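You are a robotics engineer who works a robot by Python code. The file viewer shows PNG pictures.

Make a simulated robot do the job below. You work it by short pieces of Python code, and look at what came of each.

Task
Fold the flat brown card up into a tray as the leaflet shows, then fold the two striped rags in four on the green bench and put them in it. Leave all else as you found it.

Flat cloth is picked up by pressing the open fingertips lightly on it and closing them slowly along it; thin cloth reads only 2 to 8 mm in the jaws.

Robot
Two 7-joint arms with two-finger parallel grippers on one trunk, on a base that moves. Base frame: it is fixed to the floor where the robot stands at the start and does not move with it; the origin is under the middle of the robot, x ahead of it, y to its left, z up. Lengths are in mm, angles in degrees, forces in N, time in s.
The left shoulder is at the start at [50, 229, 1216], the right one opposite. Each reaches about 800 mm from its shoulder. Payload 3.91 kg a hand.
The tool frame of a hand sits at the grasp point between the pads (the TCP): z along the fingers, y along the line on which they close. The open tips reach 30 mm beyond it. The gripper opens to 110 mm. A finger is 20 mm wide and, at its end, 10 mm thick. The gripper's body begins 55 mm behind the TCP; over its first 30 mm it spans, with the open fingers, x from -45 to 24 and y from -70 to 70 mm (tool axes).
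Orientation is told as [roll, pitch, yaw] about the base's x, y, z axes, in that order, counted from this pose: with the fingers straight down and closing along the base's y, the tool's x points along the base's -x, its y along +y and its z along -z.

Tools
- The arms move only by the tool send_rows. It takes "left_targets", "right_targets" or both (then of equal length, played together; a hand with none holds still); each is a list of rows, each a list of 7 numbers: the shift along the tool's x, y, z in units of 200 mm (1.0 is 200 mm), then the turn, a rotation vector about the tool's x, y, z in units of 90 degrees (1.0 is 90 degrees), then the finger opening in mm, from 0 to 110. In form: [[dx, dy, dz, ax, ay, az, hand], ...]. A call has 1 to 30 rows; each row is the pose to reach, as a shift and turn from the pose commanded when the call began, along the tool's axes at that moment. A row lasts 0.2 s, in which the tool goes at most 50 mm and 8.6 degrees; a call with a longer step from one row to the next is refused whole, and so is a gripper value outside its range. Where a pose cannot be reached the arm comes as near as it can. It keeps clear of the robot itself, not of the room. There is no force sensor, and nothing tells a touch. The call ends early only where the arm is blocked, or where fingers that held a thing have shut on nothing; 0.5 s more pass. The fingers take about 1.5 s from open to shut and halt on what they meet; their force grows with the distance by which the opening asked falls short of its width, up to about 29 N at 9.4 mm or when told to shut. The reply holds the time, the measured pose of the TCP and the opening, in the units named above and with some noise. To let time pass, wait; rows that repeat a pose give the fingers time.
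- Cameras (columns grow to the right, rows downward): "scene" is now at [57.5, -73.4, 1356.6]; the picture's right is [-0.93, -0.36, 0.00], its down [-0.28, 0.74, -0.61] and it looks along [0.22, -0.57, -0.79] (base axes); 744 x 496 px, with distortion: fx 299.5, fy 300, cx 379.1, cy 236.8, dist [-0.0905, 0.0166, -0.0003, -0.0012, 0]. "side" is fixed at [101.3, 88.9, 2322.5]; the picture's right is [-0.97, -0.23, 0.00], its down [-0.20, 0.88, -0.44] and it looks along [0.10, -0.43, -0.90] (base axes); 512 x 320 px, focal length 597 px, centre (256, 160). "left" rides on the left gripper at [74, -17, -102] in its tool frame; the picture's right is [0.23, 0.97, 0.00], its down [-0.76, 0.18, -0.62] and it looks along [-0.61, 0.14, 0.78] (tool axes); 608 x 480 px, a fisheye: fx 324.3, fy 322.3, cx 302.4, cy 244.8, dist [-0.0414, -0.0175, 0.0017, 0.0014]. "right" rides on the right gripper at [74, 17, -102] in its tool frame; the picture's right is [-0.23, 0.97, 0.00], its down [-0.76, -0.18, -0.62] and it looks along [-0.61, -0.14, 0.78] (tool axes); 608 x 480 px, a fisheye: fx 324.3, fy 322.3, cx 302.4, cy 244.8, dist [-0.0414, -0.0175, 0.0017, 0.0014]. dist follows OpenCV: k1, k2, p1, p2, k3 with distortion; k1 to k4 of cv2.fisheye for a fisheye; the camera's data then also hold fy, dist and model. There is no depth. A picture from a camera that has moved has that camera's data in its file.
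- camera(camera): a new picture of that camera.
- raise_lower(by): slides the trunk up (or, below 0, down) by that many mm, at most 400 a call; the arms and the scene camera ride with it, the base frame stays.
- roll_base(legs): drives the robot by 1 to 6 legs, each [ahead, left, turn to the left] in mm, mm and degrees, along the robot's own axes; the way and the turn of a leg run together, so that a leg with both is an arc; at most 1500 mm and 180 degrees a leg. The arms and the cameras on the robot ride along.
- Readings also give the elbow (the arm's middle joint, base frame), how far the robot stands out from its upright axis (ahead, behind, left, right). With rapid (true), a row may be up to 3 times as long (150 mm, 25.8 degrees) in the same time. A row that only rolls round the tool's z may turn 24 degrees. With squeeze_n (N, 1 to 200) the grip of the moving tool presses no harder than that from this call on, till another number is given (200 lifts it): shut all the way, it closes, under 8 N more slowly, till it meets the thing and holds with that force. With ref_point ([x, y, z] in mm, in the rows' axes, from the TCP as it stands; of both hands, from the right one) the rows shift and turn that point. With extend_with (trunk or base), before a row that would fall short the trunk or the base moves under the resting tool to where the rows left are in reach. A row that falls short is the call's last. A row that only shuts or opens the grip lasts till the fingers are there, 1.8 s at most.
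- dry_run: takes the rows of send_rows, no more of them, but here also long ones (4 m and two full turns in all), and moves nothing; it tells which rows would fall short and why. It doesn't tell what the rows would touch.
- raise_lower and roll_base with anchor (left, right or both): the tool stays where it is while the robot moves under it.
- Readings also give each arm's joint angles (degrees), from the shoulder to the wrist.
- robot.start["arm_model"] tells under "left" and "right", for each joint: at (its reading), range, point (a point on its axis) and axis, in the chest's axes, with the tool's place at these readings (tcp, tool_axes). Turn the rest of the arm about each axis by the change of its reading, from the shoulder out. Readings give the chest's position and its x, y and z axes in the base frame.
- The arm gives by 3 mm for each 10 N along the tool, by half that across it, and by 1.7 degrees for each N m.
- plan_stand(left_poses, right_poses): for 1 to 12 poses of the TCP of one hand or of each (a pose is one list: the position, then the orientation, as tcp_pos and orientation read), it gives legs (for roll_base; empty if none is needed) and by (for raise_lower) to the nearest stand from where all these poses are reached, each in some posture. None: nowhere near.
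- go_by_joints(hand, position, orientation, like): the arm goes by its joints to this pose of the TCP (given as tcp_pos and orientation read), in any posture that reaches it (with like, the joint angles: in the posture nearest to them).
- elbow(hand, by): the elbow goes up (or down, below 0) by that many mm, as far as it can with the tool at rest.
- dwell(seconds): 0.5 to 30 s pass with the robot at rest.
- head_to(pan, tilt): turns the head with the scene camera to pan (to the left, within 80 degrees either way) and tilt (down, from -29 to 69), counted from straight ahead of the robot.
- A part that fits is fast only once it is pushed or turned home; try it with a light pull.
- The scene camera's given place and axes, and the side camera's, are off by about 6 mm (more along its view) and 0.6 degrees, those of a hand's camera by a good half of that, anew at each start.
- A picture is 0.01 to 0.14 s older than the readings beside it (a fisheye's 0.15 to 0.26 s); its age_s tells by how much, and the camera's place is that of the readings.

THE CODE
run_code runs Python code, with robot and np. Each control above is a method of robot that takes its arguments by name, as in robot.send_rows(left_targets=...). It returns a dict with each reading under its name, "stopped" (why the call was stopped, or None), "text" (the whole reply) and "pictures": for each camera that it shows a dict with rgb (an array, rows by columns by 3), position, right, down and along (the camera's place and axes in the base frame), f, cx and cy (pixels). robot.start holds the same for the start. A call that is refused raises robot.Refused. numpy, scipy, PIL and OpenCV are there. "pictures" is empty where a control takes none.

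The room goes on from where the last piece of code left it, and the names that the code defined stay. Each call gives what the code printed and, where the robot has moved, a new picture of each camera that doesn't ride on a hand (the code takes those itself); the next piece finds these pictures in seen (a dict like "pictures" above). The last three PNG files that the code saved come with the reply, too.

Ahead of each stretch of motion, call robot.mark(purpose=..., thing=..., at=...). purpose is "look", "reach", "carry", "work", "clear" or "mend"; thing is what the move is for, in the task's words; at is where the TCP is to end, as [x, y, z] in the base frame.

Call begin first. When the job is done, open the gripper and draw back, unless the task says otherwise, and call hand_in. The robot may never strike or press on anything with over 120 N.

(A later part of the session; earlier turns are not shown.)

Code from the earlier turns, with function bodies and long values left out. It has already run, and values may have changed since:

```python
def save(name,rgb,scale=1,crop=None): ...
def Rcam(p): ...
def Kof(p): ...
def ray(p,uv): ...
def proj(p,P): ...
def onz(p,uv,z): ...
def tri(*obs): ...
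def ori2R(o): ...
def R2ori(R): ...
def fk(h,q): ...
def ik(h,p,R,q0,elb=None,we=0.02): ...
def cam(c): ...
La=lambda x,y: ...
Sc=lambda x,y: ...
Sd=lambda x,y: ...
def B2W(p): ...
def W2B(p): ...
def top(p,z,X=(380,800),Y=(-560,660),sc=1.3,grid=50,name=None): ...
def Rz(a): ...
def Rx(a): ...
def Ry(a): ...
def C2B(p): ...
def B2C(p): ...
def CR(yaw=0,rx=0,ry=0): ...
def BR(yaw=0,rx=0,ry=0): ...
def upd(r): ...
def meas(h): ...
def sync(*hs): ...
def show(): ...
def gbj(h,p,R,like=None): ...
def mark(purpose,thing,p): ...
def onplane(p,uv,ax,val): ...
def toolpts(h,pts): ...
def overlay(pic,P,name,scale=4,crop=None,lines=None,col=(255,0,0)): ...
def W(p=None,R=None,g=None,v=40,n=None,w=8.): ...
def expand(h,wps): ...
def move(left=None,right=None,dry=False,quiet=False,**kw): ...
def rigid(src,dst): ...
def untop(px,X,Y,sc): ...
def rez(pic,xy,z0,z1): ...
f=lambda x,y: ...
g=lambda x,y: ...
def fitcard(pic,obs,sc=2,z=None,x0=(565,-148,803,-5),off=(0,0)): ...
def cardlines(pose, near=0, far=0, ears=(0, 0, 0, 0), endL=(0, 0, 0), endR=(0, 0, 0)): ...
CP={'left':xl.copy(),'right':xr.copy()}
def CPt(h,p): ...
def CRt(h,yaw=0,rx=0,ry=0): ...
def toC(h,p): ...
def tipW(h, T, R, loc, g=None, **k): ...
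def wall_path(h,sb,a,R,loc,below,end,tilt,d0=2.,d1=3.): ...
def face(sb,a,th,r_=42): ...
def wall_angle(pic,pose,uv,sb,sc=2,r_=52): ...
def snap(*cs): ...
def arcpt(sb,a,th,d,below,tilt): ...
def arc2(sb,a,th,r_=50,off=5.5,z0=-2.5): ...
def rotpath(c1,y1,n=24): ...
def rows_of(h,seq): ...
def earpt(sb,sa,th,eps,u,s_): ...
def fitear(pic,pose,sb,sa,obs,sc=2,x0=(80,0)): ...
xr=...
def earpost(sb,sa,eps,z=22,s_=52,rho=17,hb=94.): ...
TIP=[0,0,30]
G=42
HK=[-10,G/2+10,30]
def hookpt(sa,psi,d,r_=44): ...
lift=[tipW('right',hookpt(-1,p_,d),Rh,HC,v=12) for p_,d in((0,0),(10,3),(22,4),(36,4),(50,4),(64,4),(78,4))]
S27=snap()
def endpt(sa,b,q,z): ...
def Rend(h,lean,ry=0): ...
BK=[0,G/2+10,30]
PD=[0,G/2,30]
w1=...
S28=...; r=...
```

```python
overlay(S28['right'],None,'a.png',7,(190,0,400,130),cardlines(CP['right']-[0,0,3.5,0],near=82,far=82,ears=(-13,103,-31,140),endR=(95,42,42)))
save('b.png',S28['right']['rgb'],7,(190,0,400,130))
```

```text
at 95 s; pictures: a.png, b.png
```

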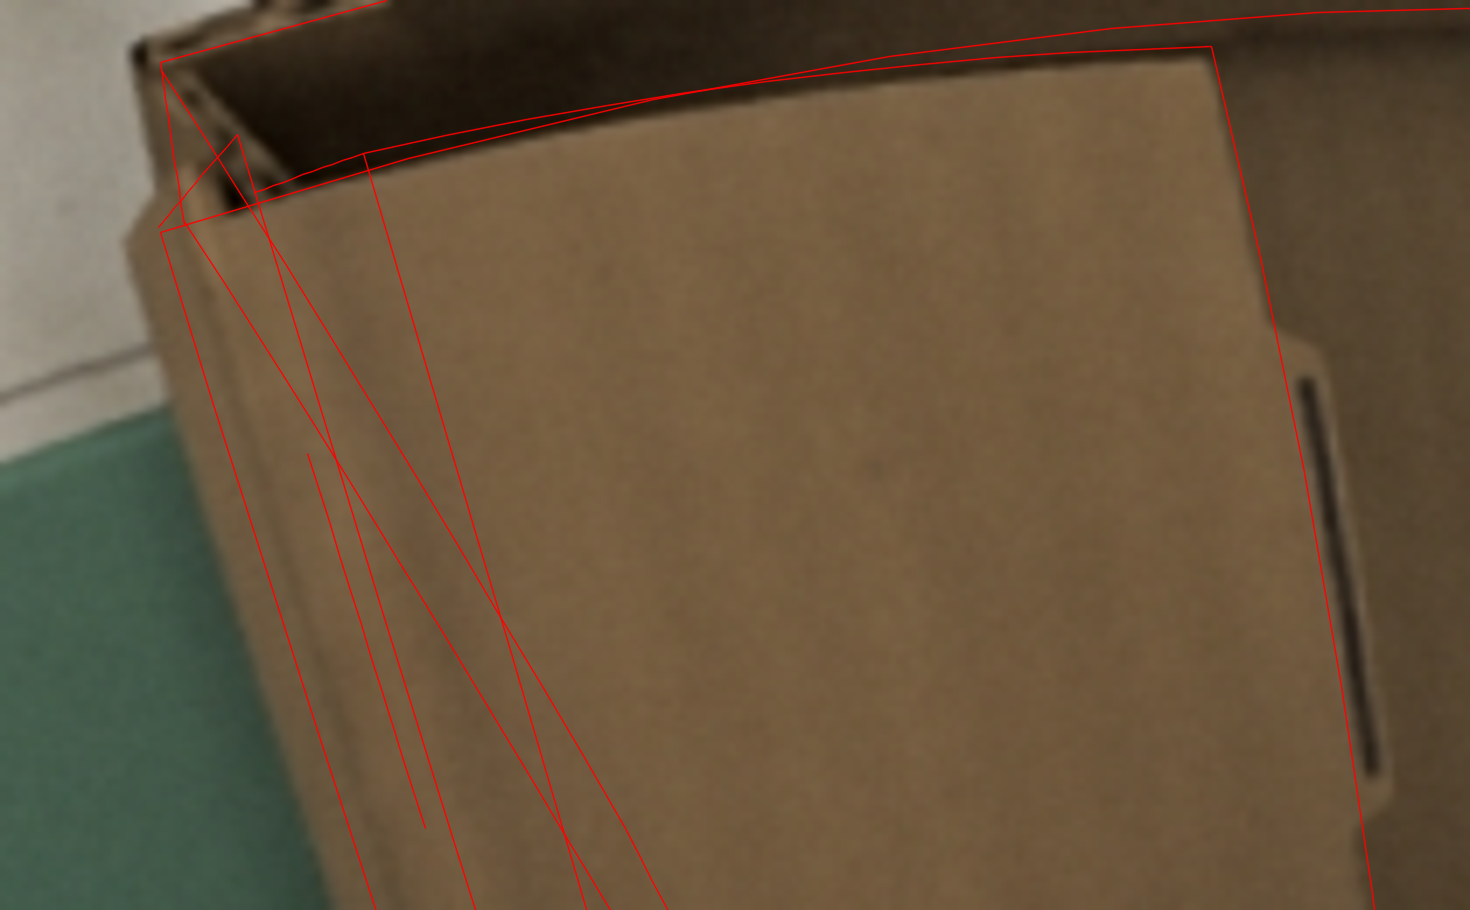

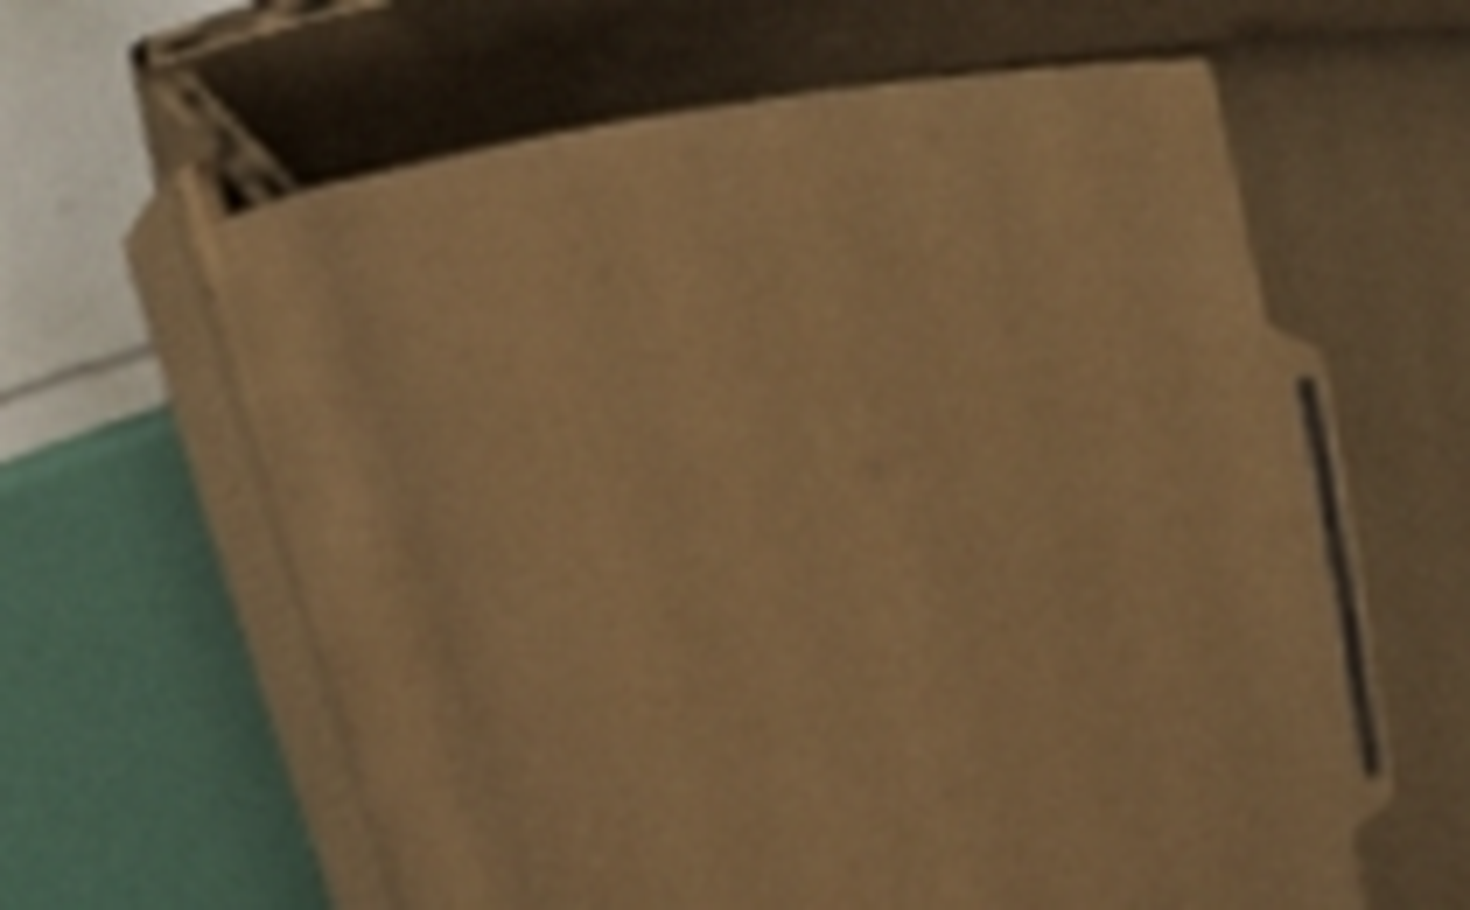

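```python
r=move(right=[tipW('right',endpt(-1,0,27.5,61),Rend('right',15),PD,v=5),W(n=2)])
S29=snap('left','right')
save('a.png',S29['left']['rgb'],4,(0,60,200,350))
overlay(S29['right'],None,'b.png',2,None,cardlines(CP['right']-[0,0,3.5,0],near=82,far=82,ears=(-13,90,-31,90),endR=(88,44,44)))
```

```text
l B [ 507.2 -181.7  837.7] err [ 3.  -1.7 11.7] rot [-0.4 -0.6  0.7] ori [-0.4 -0.6  0.5] g 79.8 elb [ 391.   95. 1056.] q [ 60.  23. -84.  94.  62. -86.  71.]
r B [ 499.5 -348.   886.8] err [1.7 1.7 2.3] rot [ 0.7 -0.3  0.1] ori [15.7 -0.3  1.3] g 42.6 elb [ 336. -651. 1056.] q [ 52.  40. -68. 107.  70. -81.  59.]
t 96.3 stopped None chest [  84.7 -235.4 1202. ]
at 96 s; pictures: scene, side, a.png, b.png
```

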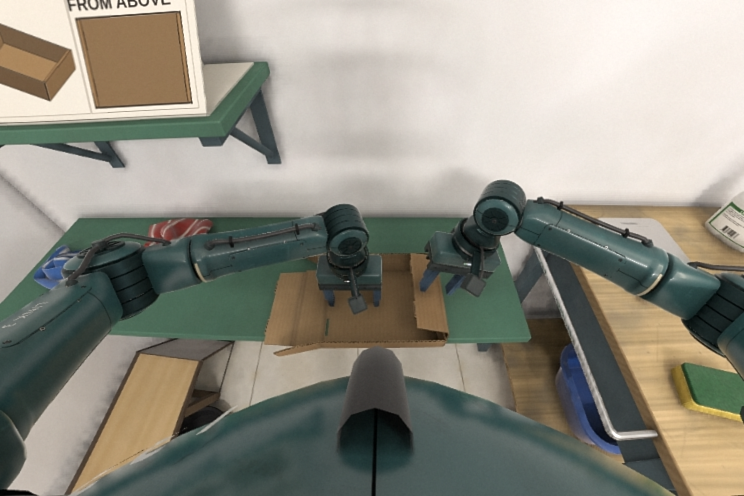

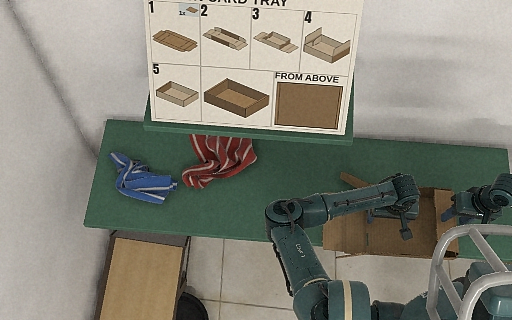

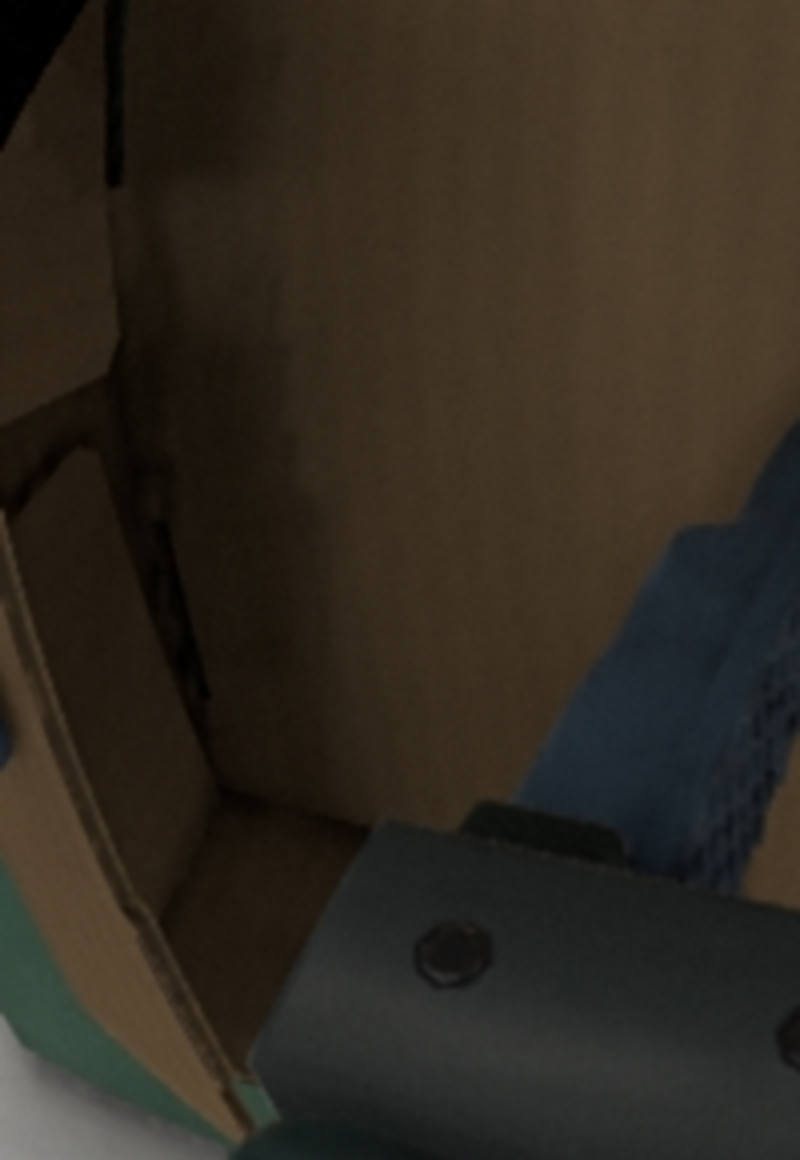

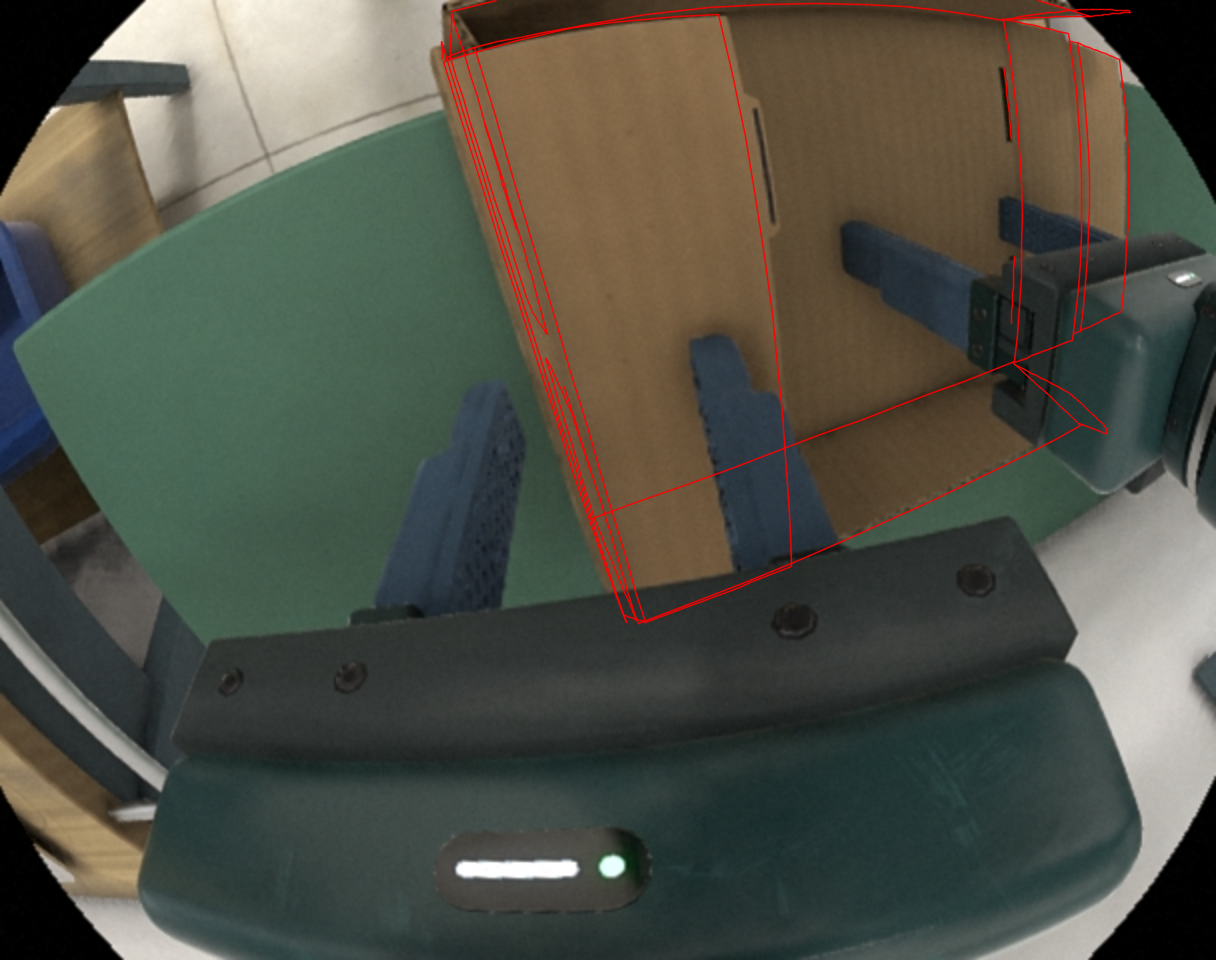

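```python
def pad(h,sa,q,z,lean,g,b=0,**k):
    loc=[0,(g/2 if h=='right' else -g/2),30]
    return tipW(h,endpt(sa,b,q,z),Rend(h,lean),loc,g,**k)
r=move(right=[pad('right',-1,28.5,54,11,38,v=8),pad('right',-1,28.5,47,6,34,v=8),pad('right',-1,27,42,2,30.5,v=8),pad('right',-1,26,38,0,30.5,v=8),W(n=2)])
S30=snap('left','right')
save('a.png',S30['left']['rgb'],4,(0,60,200,350))
overlay(S30['right'],None,'b.png',2,None,cardlines(CP['right']-[0,0,3.5,0],near=82,far=82,ears=(-13,90,-31,90),endR=(88,66,66)))
```

```text
l B [ 507.1 -181.8  837.7] err [ 2.9 -1.8 11.7] rot [-0.4 -0.6  0.7] ori [-0.4 -0.6  0.5] g 79.8 elb [ 391.   96. 1056.] q [ 60.  23. -84.  94.  62. -86.  71.]
r B [ 499.6 -337.9  871.9] err [2.1 0.5 3.9] rot [ 0.2 -0.2  0.1] ori [ 0.2 -0.2  1.3] g 30.7 elb [ 369. -609. 1055.] q [ 57.  31. -75. 103.  62. -93.  66.]
t 97.6 stopped None chest [  84.5 -235.6 1202. ]
at 98 s; pictures: scene, side, a.png, b.png
```

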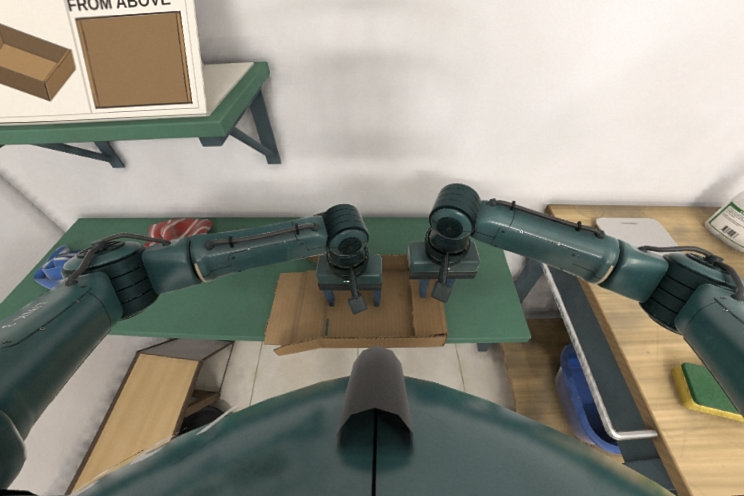

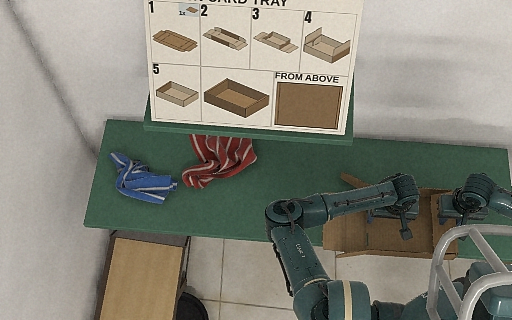

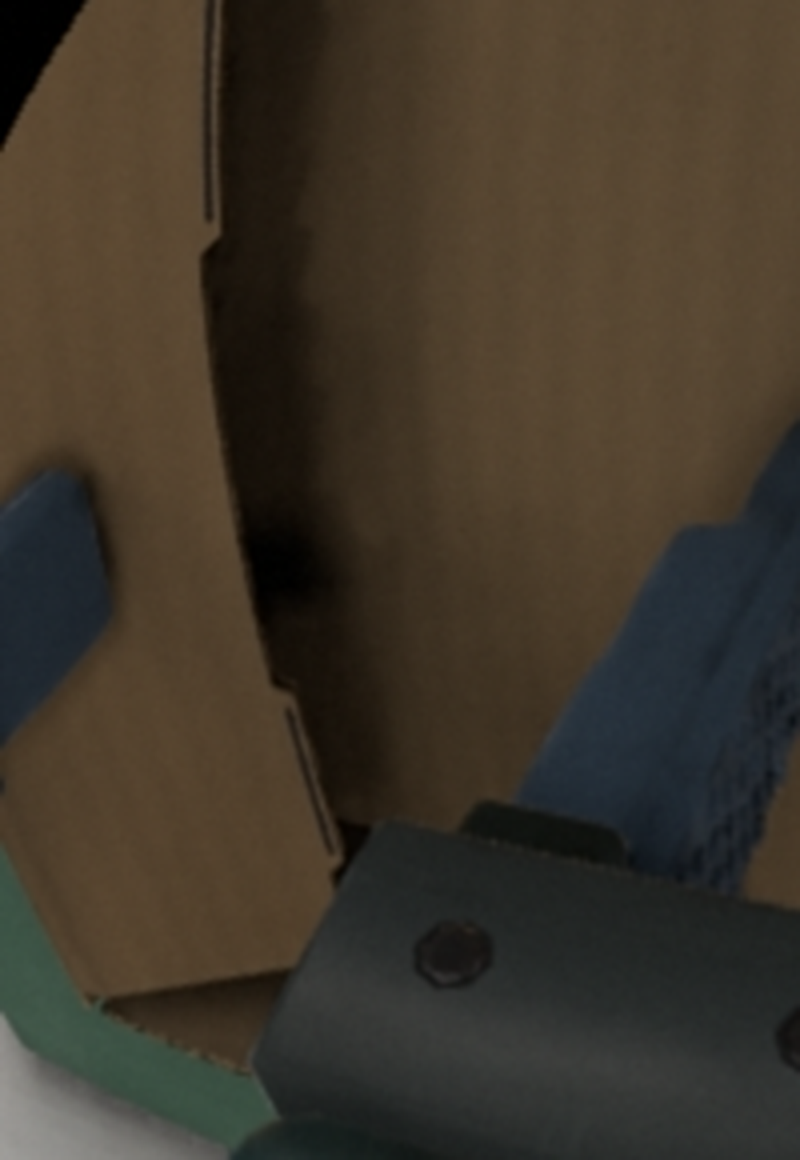

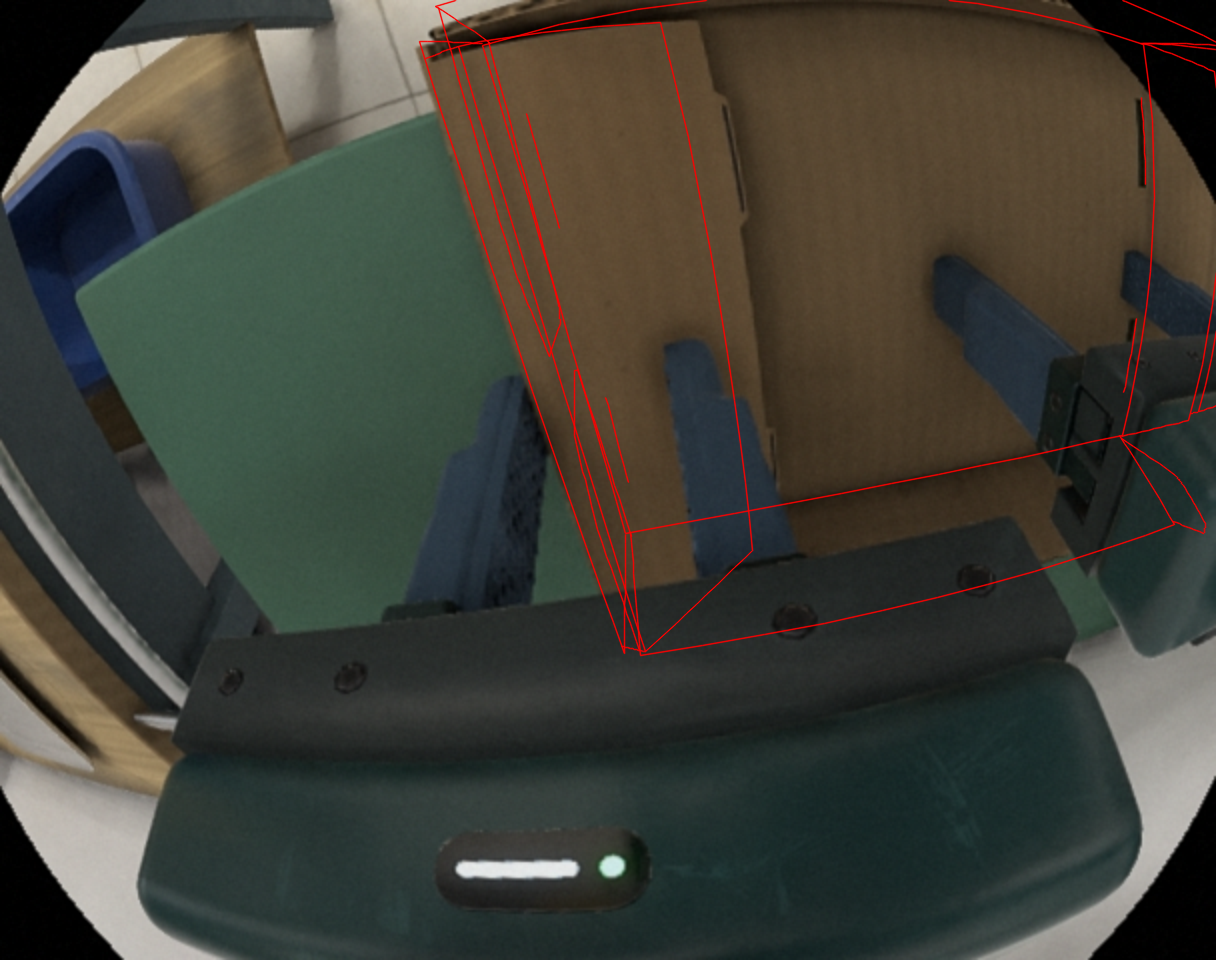

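```python
def tc(h,sa,q,z,g=None,lean=0,b=0,**k): return tipW(h,endpt(sa,b,q,z),Rend(h,lean),TIP,g,**k)
r=move(right=[tc('right',-1,10,32,26,v=8),tc('right',-1,8,27,21,v=8),tc('right',-1,6,23,15,v=8),tc('right',-1,4.5,20,12,v=8),W(n=2)])
S31=snap('left','right')
save('a.png',S31['left']['rgb'],4,(0,60,200,350))
overlay(S31['right'],None,'b.png',2,None,cardlines(CP['right']-[0,0,3.5,0],near=88,far=88,ears=(-13,90,-31,90),endR=(90,86,86)))
```

```text
l B [ 507.  -181.8  837.7] err [ 2.8 -1.7 11.7] rot [-0.4 -0.8  0.7] ori [-0.4 -0.8  0.5] g 79.8 elb [ 391.   95. 1056.] q [ 60.  23. -84.  94.  61. -86.  71.]
r B [ 499.9 -344.5  862.4] err [ 2.2  0.2 12.4] rot [ 0.2 -0.5 -0.2] ori [ 0.2 -0.5  1. ] g 16.9 elb [ 364. -613. 1052.] q [ 56.  32. -75. 103.  61. -91.  65.]
t 98.9 stopped None chest [  83.3 -235.7 1202.1]
at 99 s; pictures: scene, side, a.png, b.png
```

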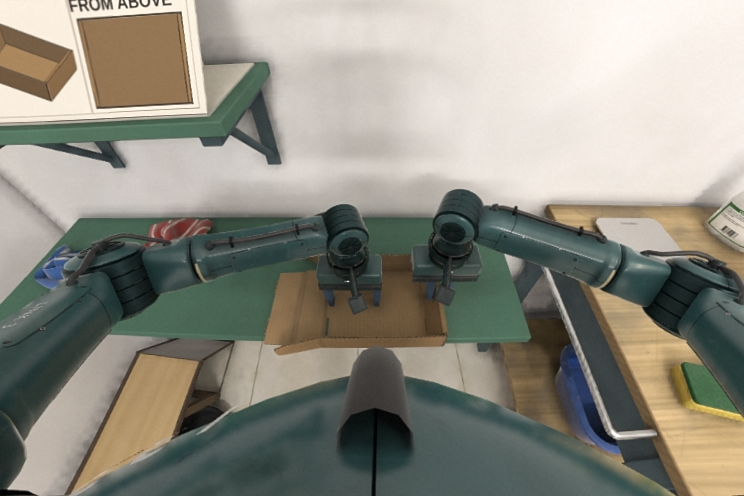

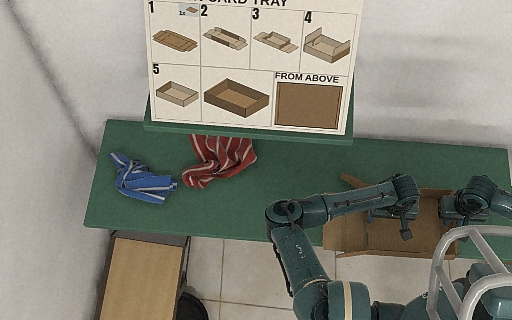

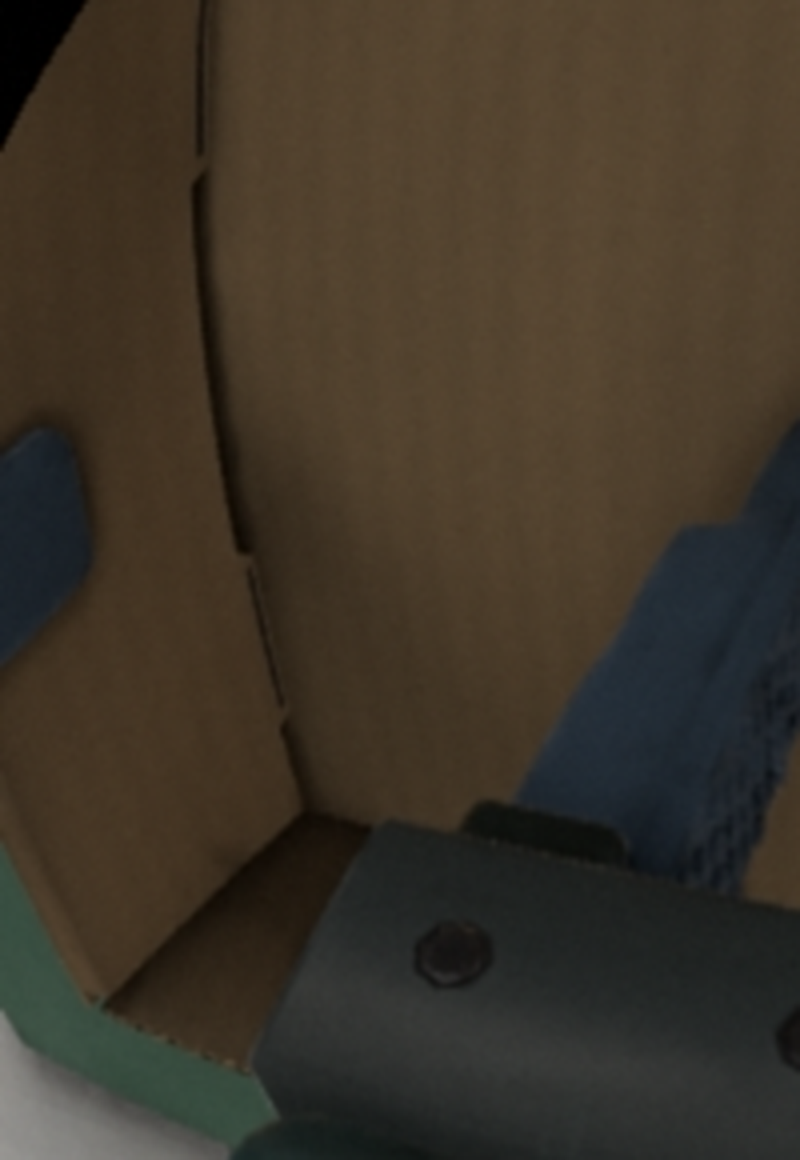

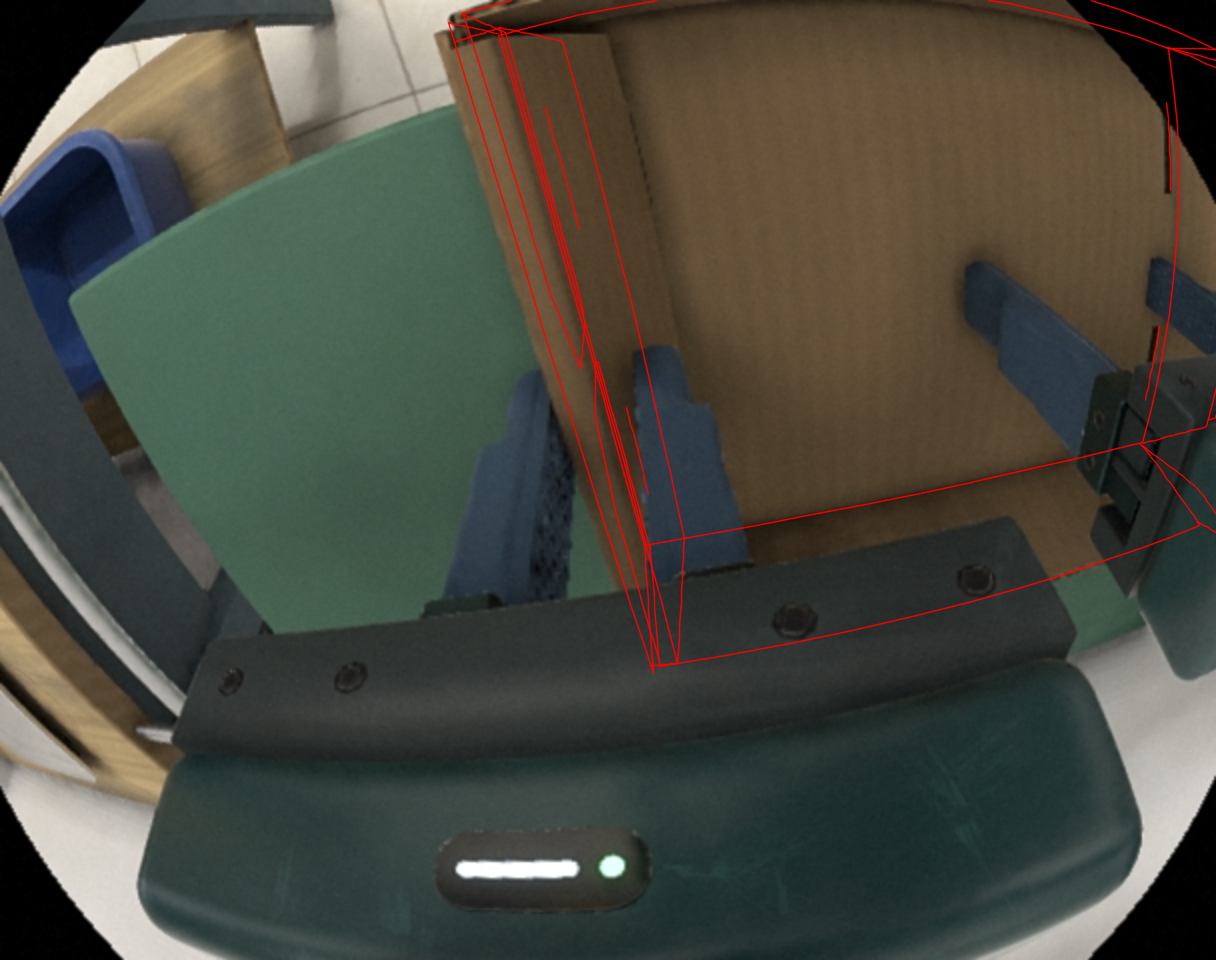

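```python
r=move(right=[tc('right',-1,4,29.5,None,v=10),tc('right',-1,3,29,0,v=8),W(n=3)])
S32=snap('left','right')
save('a.png',S32['left']['rgb'],4,(0,60,200,350))
overlay(S32['right'],None,'b.png',2,None,cardlines(CP['right']-[0,0,3.5,0],near=88,far=88,ears=(-13,90,-31,90),endR=(90,90,90)))
```

```text
l B [ 507.1 -181.7  837.7] err [ 2.9 -1.7 11.7] rot [-0.4 -0.6  0.7] ori [-0.4 -0.6  0.5] g 79.8 elb [ 391.   96. 1056.] q [ 60.  23. -84.  94.  62. -86.  71.]
r B [ 500.  -345.8  862.7] err [2.3 0.3 3.7] rot [ 0.7 -0.4 -0.2] ori [ 0.7 -0.4  1. ] g 15.9 elb [ 365. -616. 1056.] q [ 56.  33. -76. 103.  62. -90.  66.]
t 100.0 stopped None chest [  84.5 -235.8 1201.4]
at 100 s; pictures: scene, side, a.png, b.png
```

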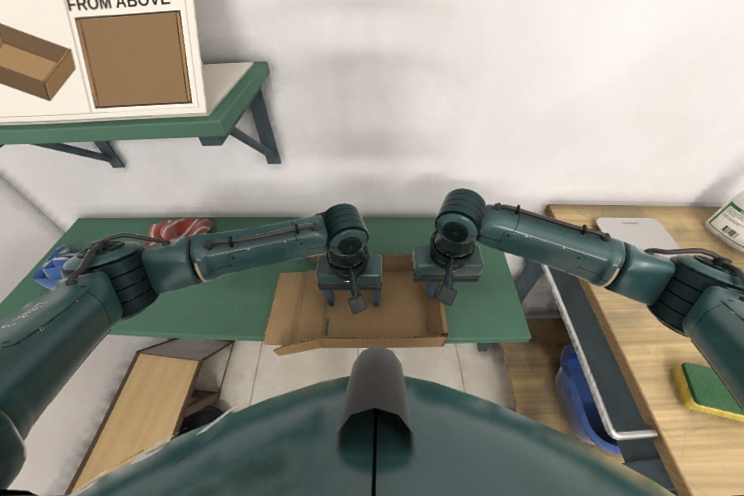

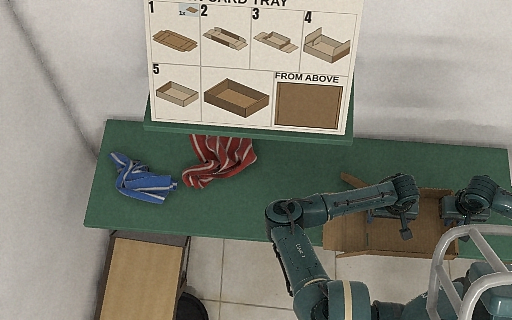

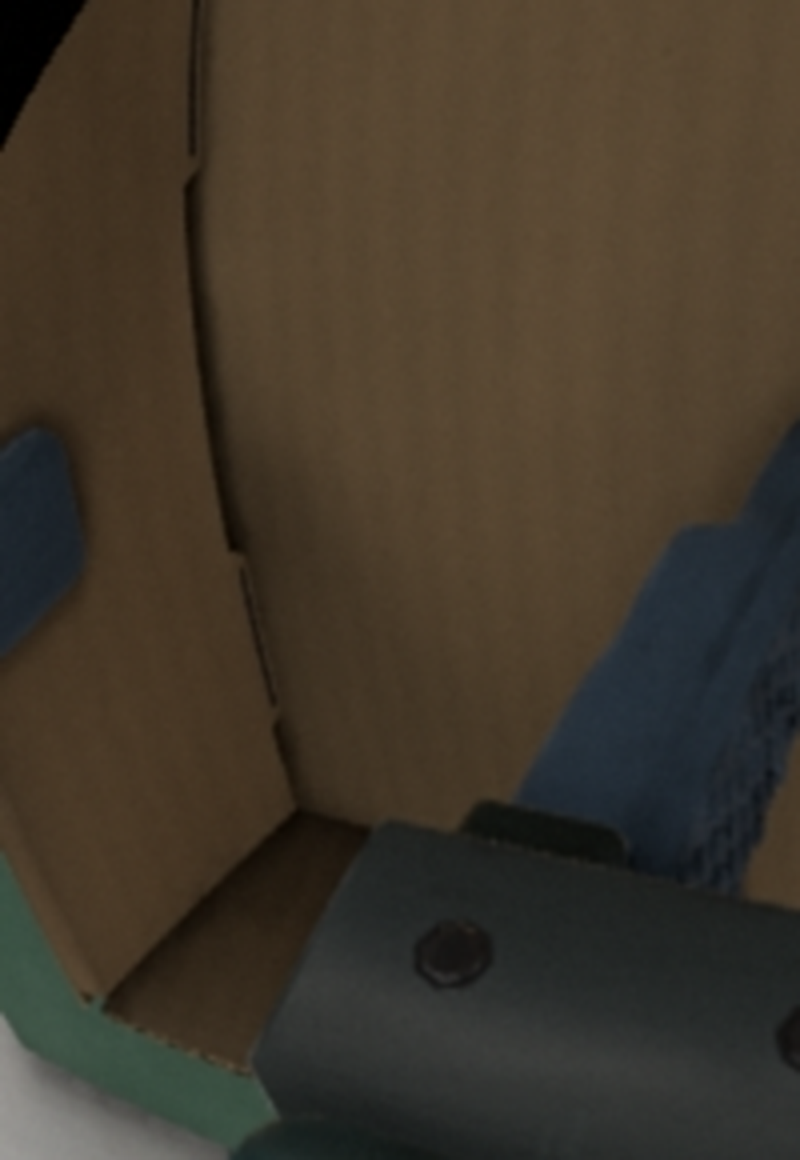

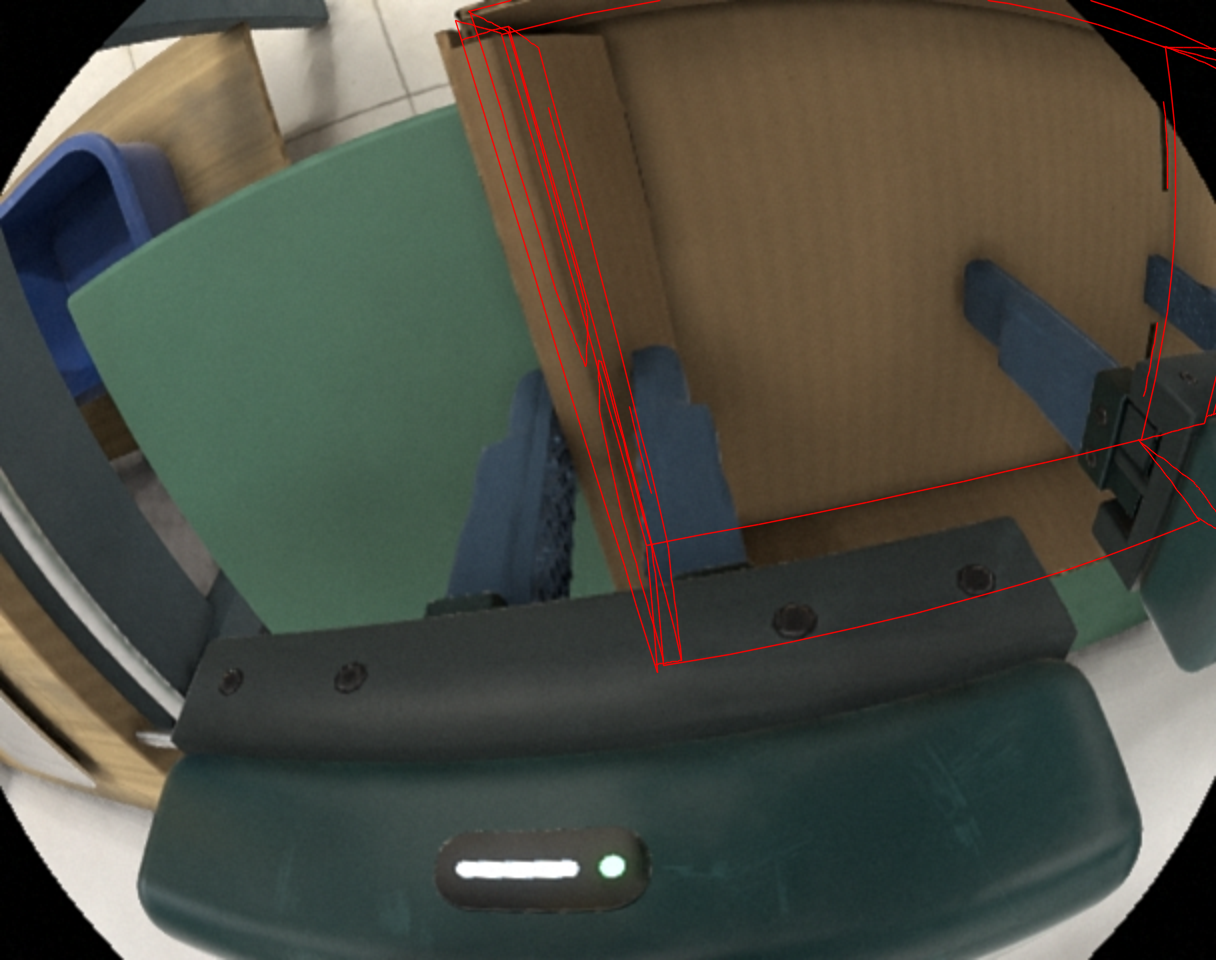

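```python
def onb(pic,pose,uv,b,ax=0):
    o=(W2B(pic['position'])-pose[:3])@Rz(pose[3]); d=W2B(ray(pic,uv))@Rz(pose[3]); P=o+d*(b-o[ax])/d[ax]; return P
f4=lambda x,y:(x/4-.375,60+y/4-.375)
xl=fitcard(S32['left'],[((-63.5,106),(908,180)),((-28.5,106),(857,316)),((63.5,106),(727,584))],2,z=808.5,x0=CP['left']); xl[2]=808.5
for n,uv,b in(('in bottom far',f4(297,805),80),('in top far',f4(100,1005),83),('out top far',f4(85,1000),87),('tab far a',f4(275,708),61),('tab far b',f4(240,553),31),('tab near',f4(198,160),-31)):
    P=onb(S32['left'],xl,uv,b); print(n,P,'q',round(P[1]+112,1))
for n,uv in(('tab far a',f4(277,708)),('tab far b',f4(242,553)),('tab near',f4(200,160))): print(n,onb(S32['left'],xl,uv,0,2))
save('a.png',np.clip(S32['left']['rgb']*1.8,0,255),6,(0,150,140,350))
save('b.png',S32['right']['rgb'],8,(205,0,345,110))
save('c.png',S32['left']['rgb'],2)
```

```text
fit [ 501.  -238.   808.5    0.8] res [[0.5, 0.1], [-0.4, -0.8], [0.1, 1.2]]
in bottom far [ 80.  -84.7   4.7] q 27.3
in top far [  83.  -103.    54.4] q 9.0
out top far [  87.  -110.7   52.7] q 1.3
tab far a [ 61.  -85.6   2.2] q 26.4
tab far b [ 31.  -85.    2.5] q 27.0
tab near [-31.  -83.    4.5] q 29.0
tab far a [ 63.1 -87.2   0. ]
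tab far b [ 32.9 -87.    0. ]
tab near [-29.6 -87.    0. ]
at 100 s; pictures: a.png, b.png, c.png
```

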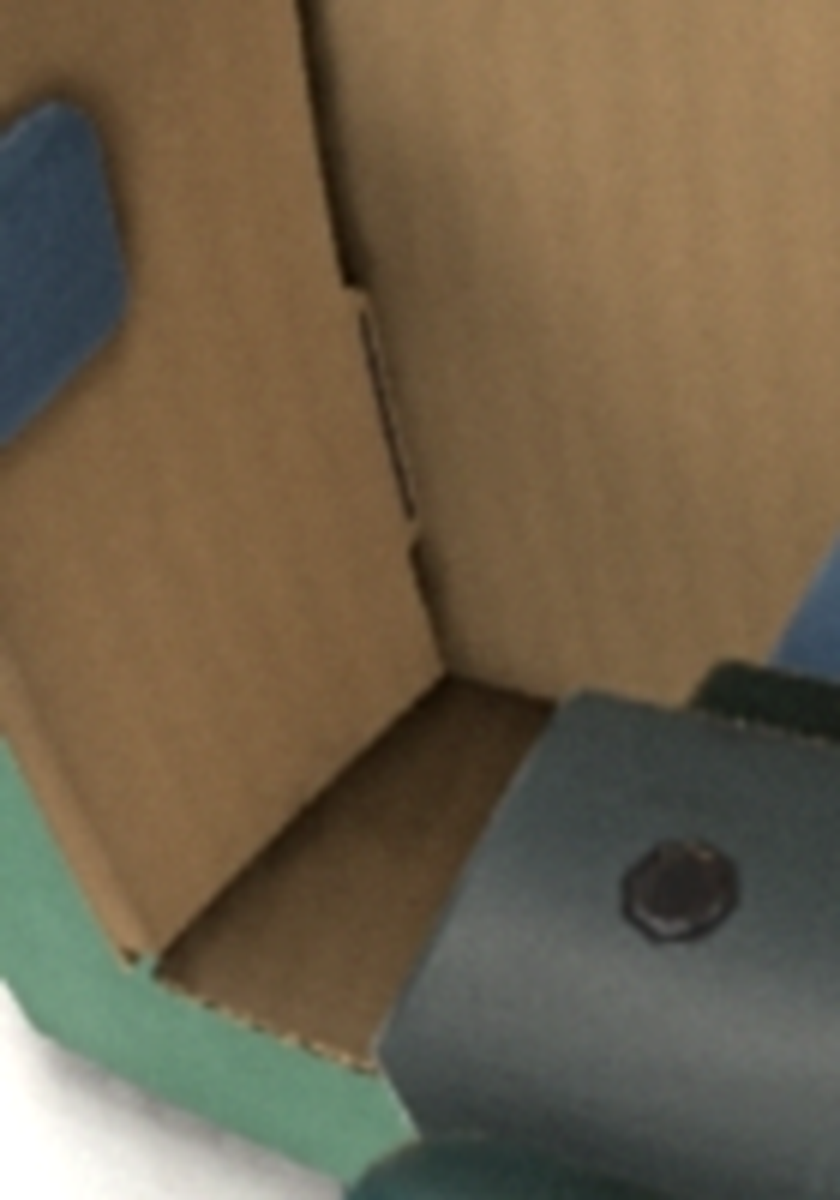

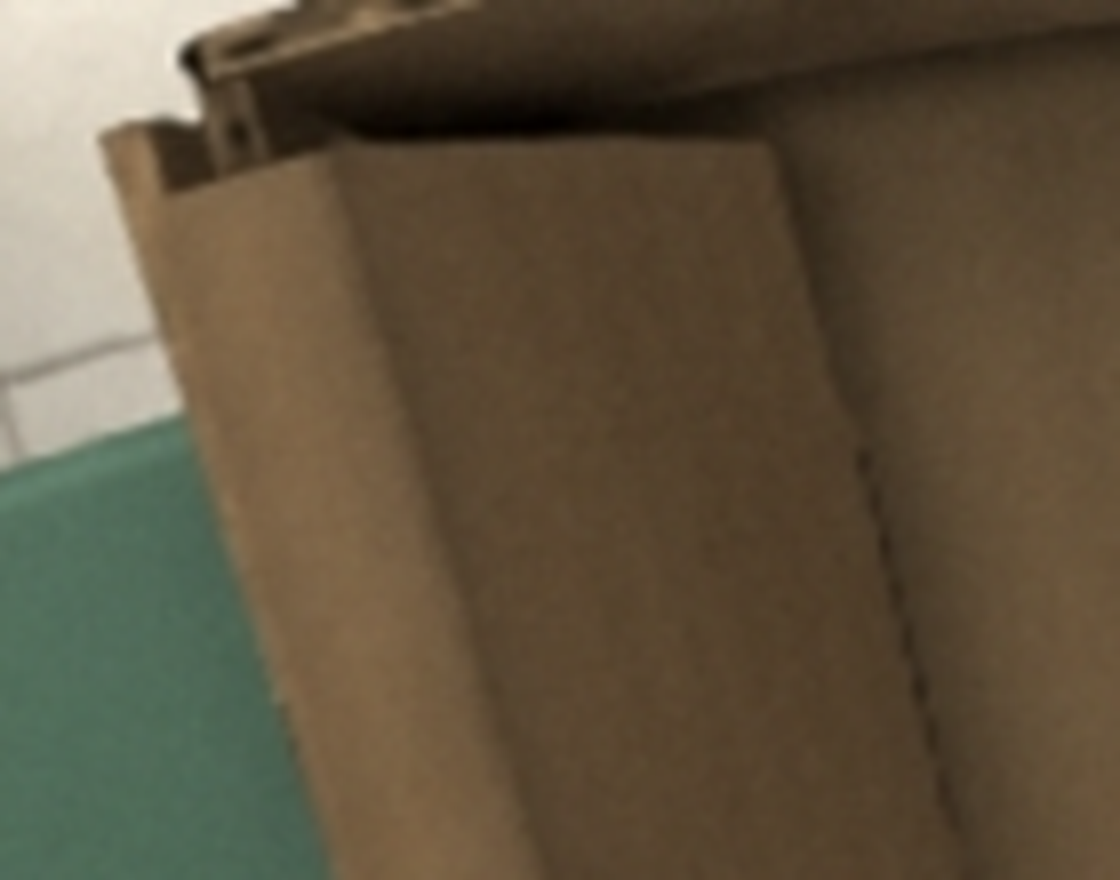

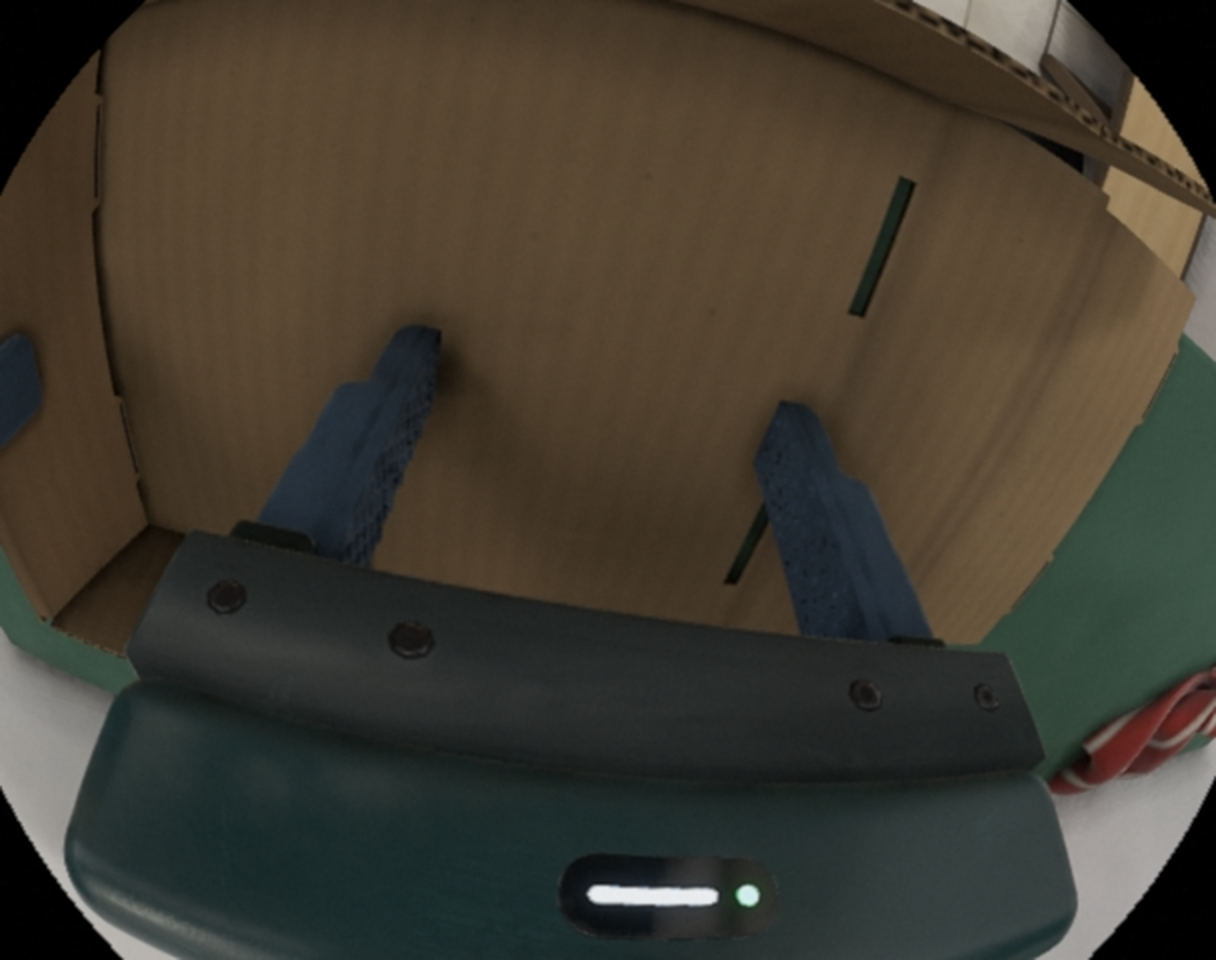

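```python
CP['right']=np.array([496.6,-237.2,800.,1.2])
r=move(right=[tc('right',-1,7,32,22,v=6),tc('right',-1,9.5,24,27,v=8),tc('right',-1,11,14,29,v=8),tc('right',-1,11,7,29,v=8),W(n=2)])
S33=snap('left','right')
save('a.png',np.clip(S33['left']['rgb']*1.5,0,255),4,(0,60,200,350))
save('b.png',S33['right']['rgb'],2)
```

```text
l B [ 507.1 -181.7  837.7] err [ 2.9 -1.7 11.7] rot [-0.4 -0.6  0.6] ori [-0.4 -0.6  0.4] g 79.8 elb [ 391.   96. 1056.] q [ 60.  23. -84.  94.  62. -86.  71.]
r B [ 500.5 -338.7  839.5] err [ 1.8 -0.5  2.5] rot [-0.2 -0.3 -0. ] ori [-0.2 -0.3  1.2] g 29.6 elb [ 365. -605. 1046.] q [ 55.  30. -78. 100.  59. -89.  65.]
t 101.7 stopped None chest [  84.7 -235.7 1201.3]
at 102 s; pictures: scene, side, a.png, b.png
```

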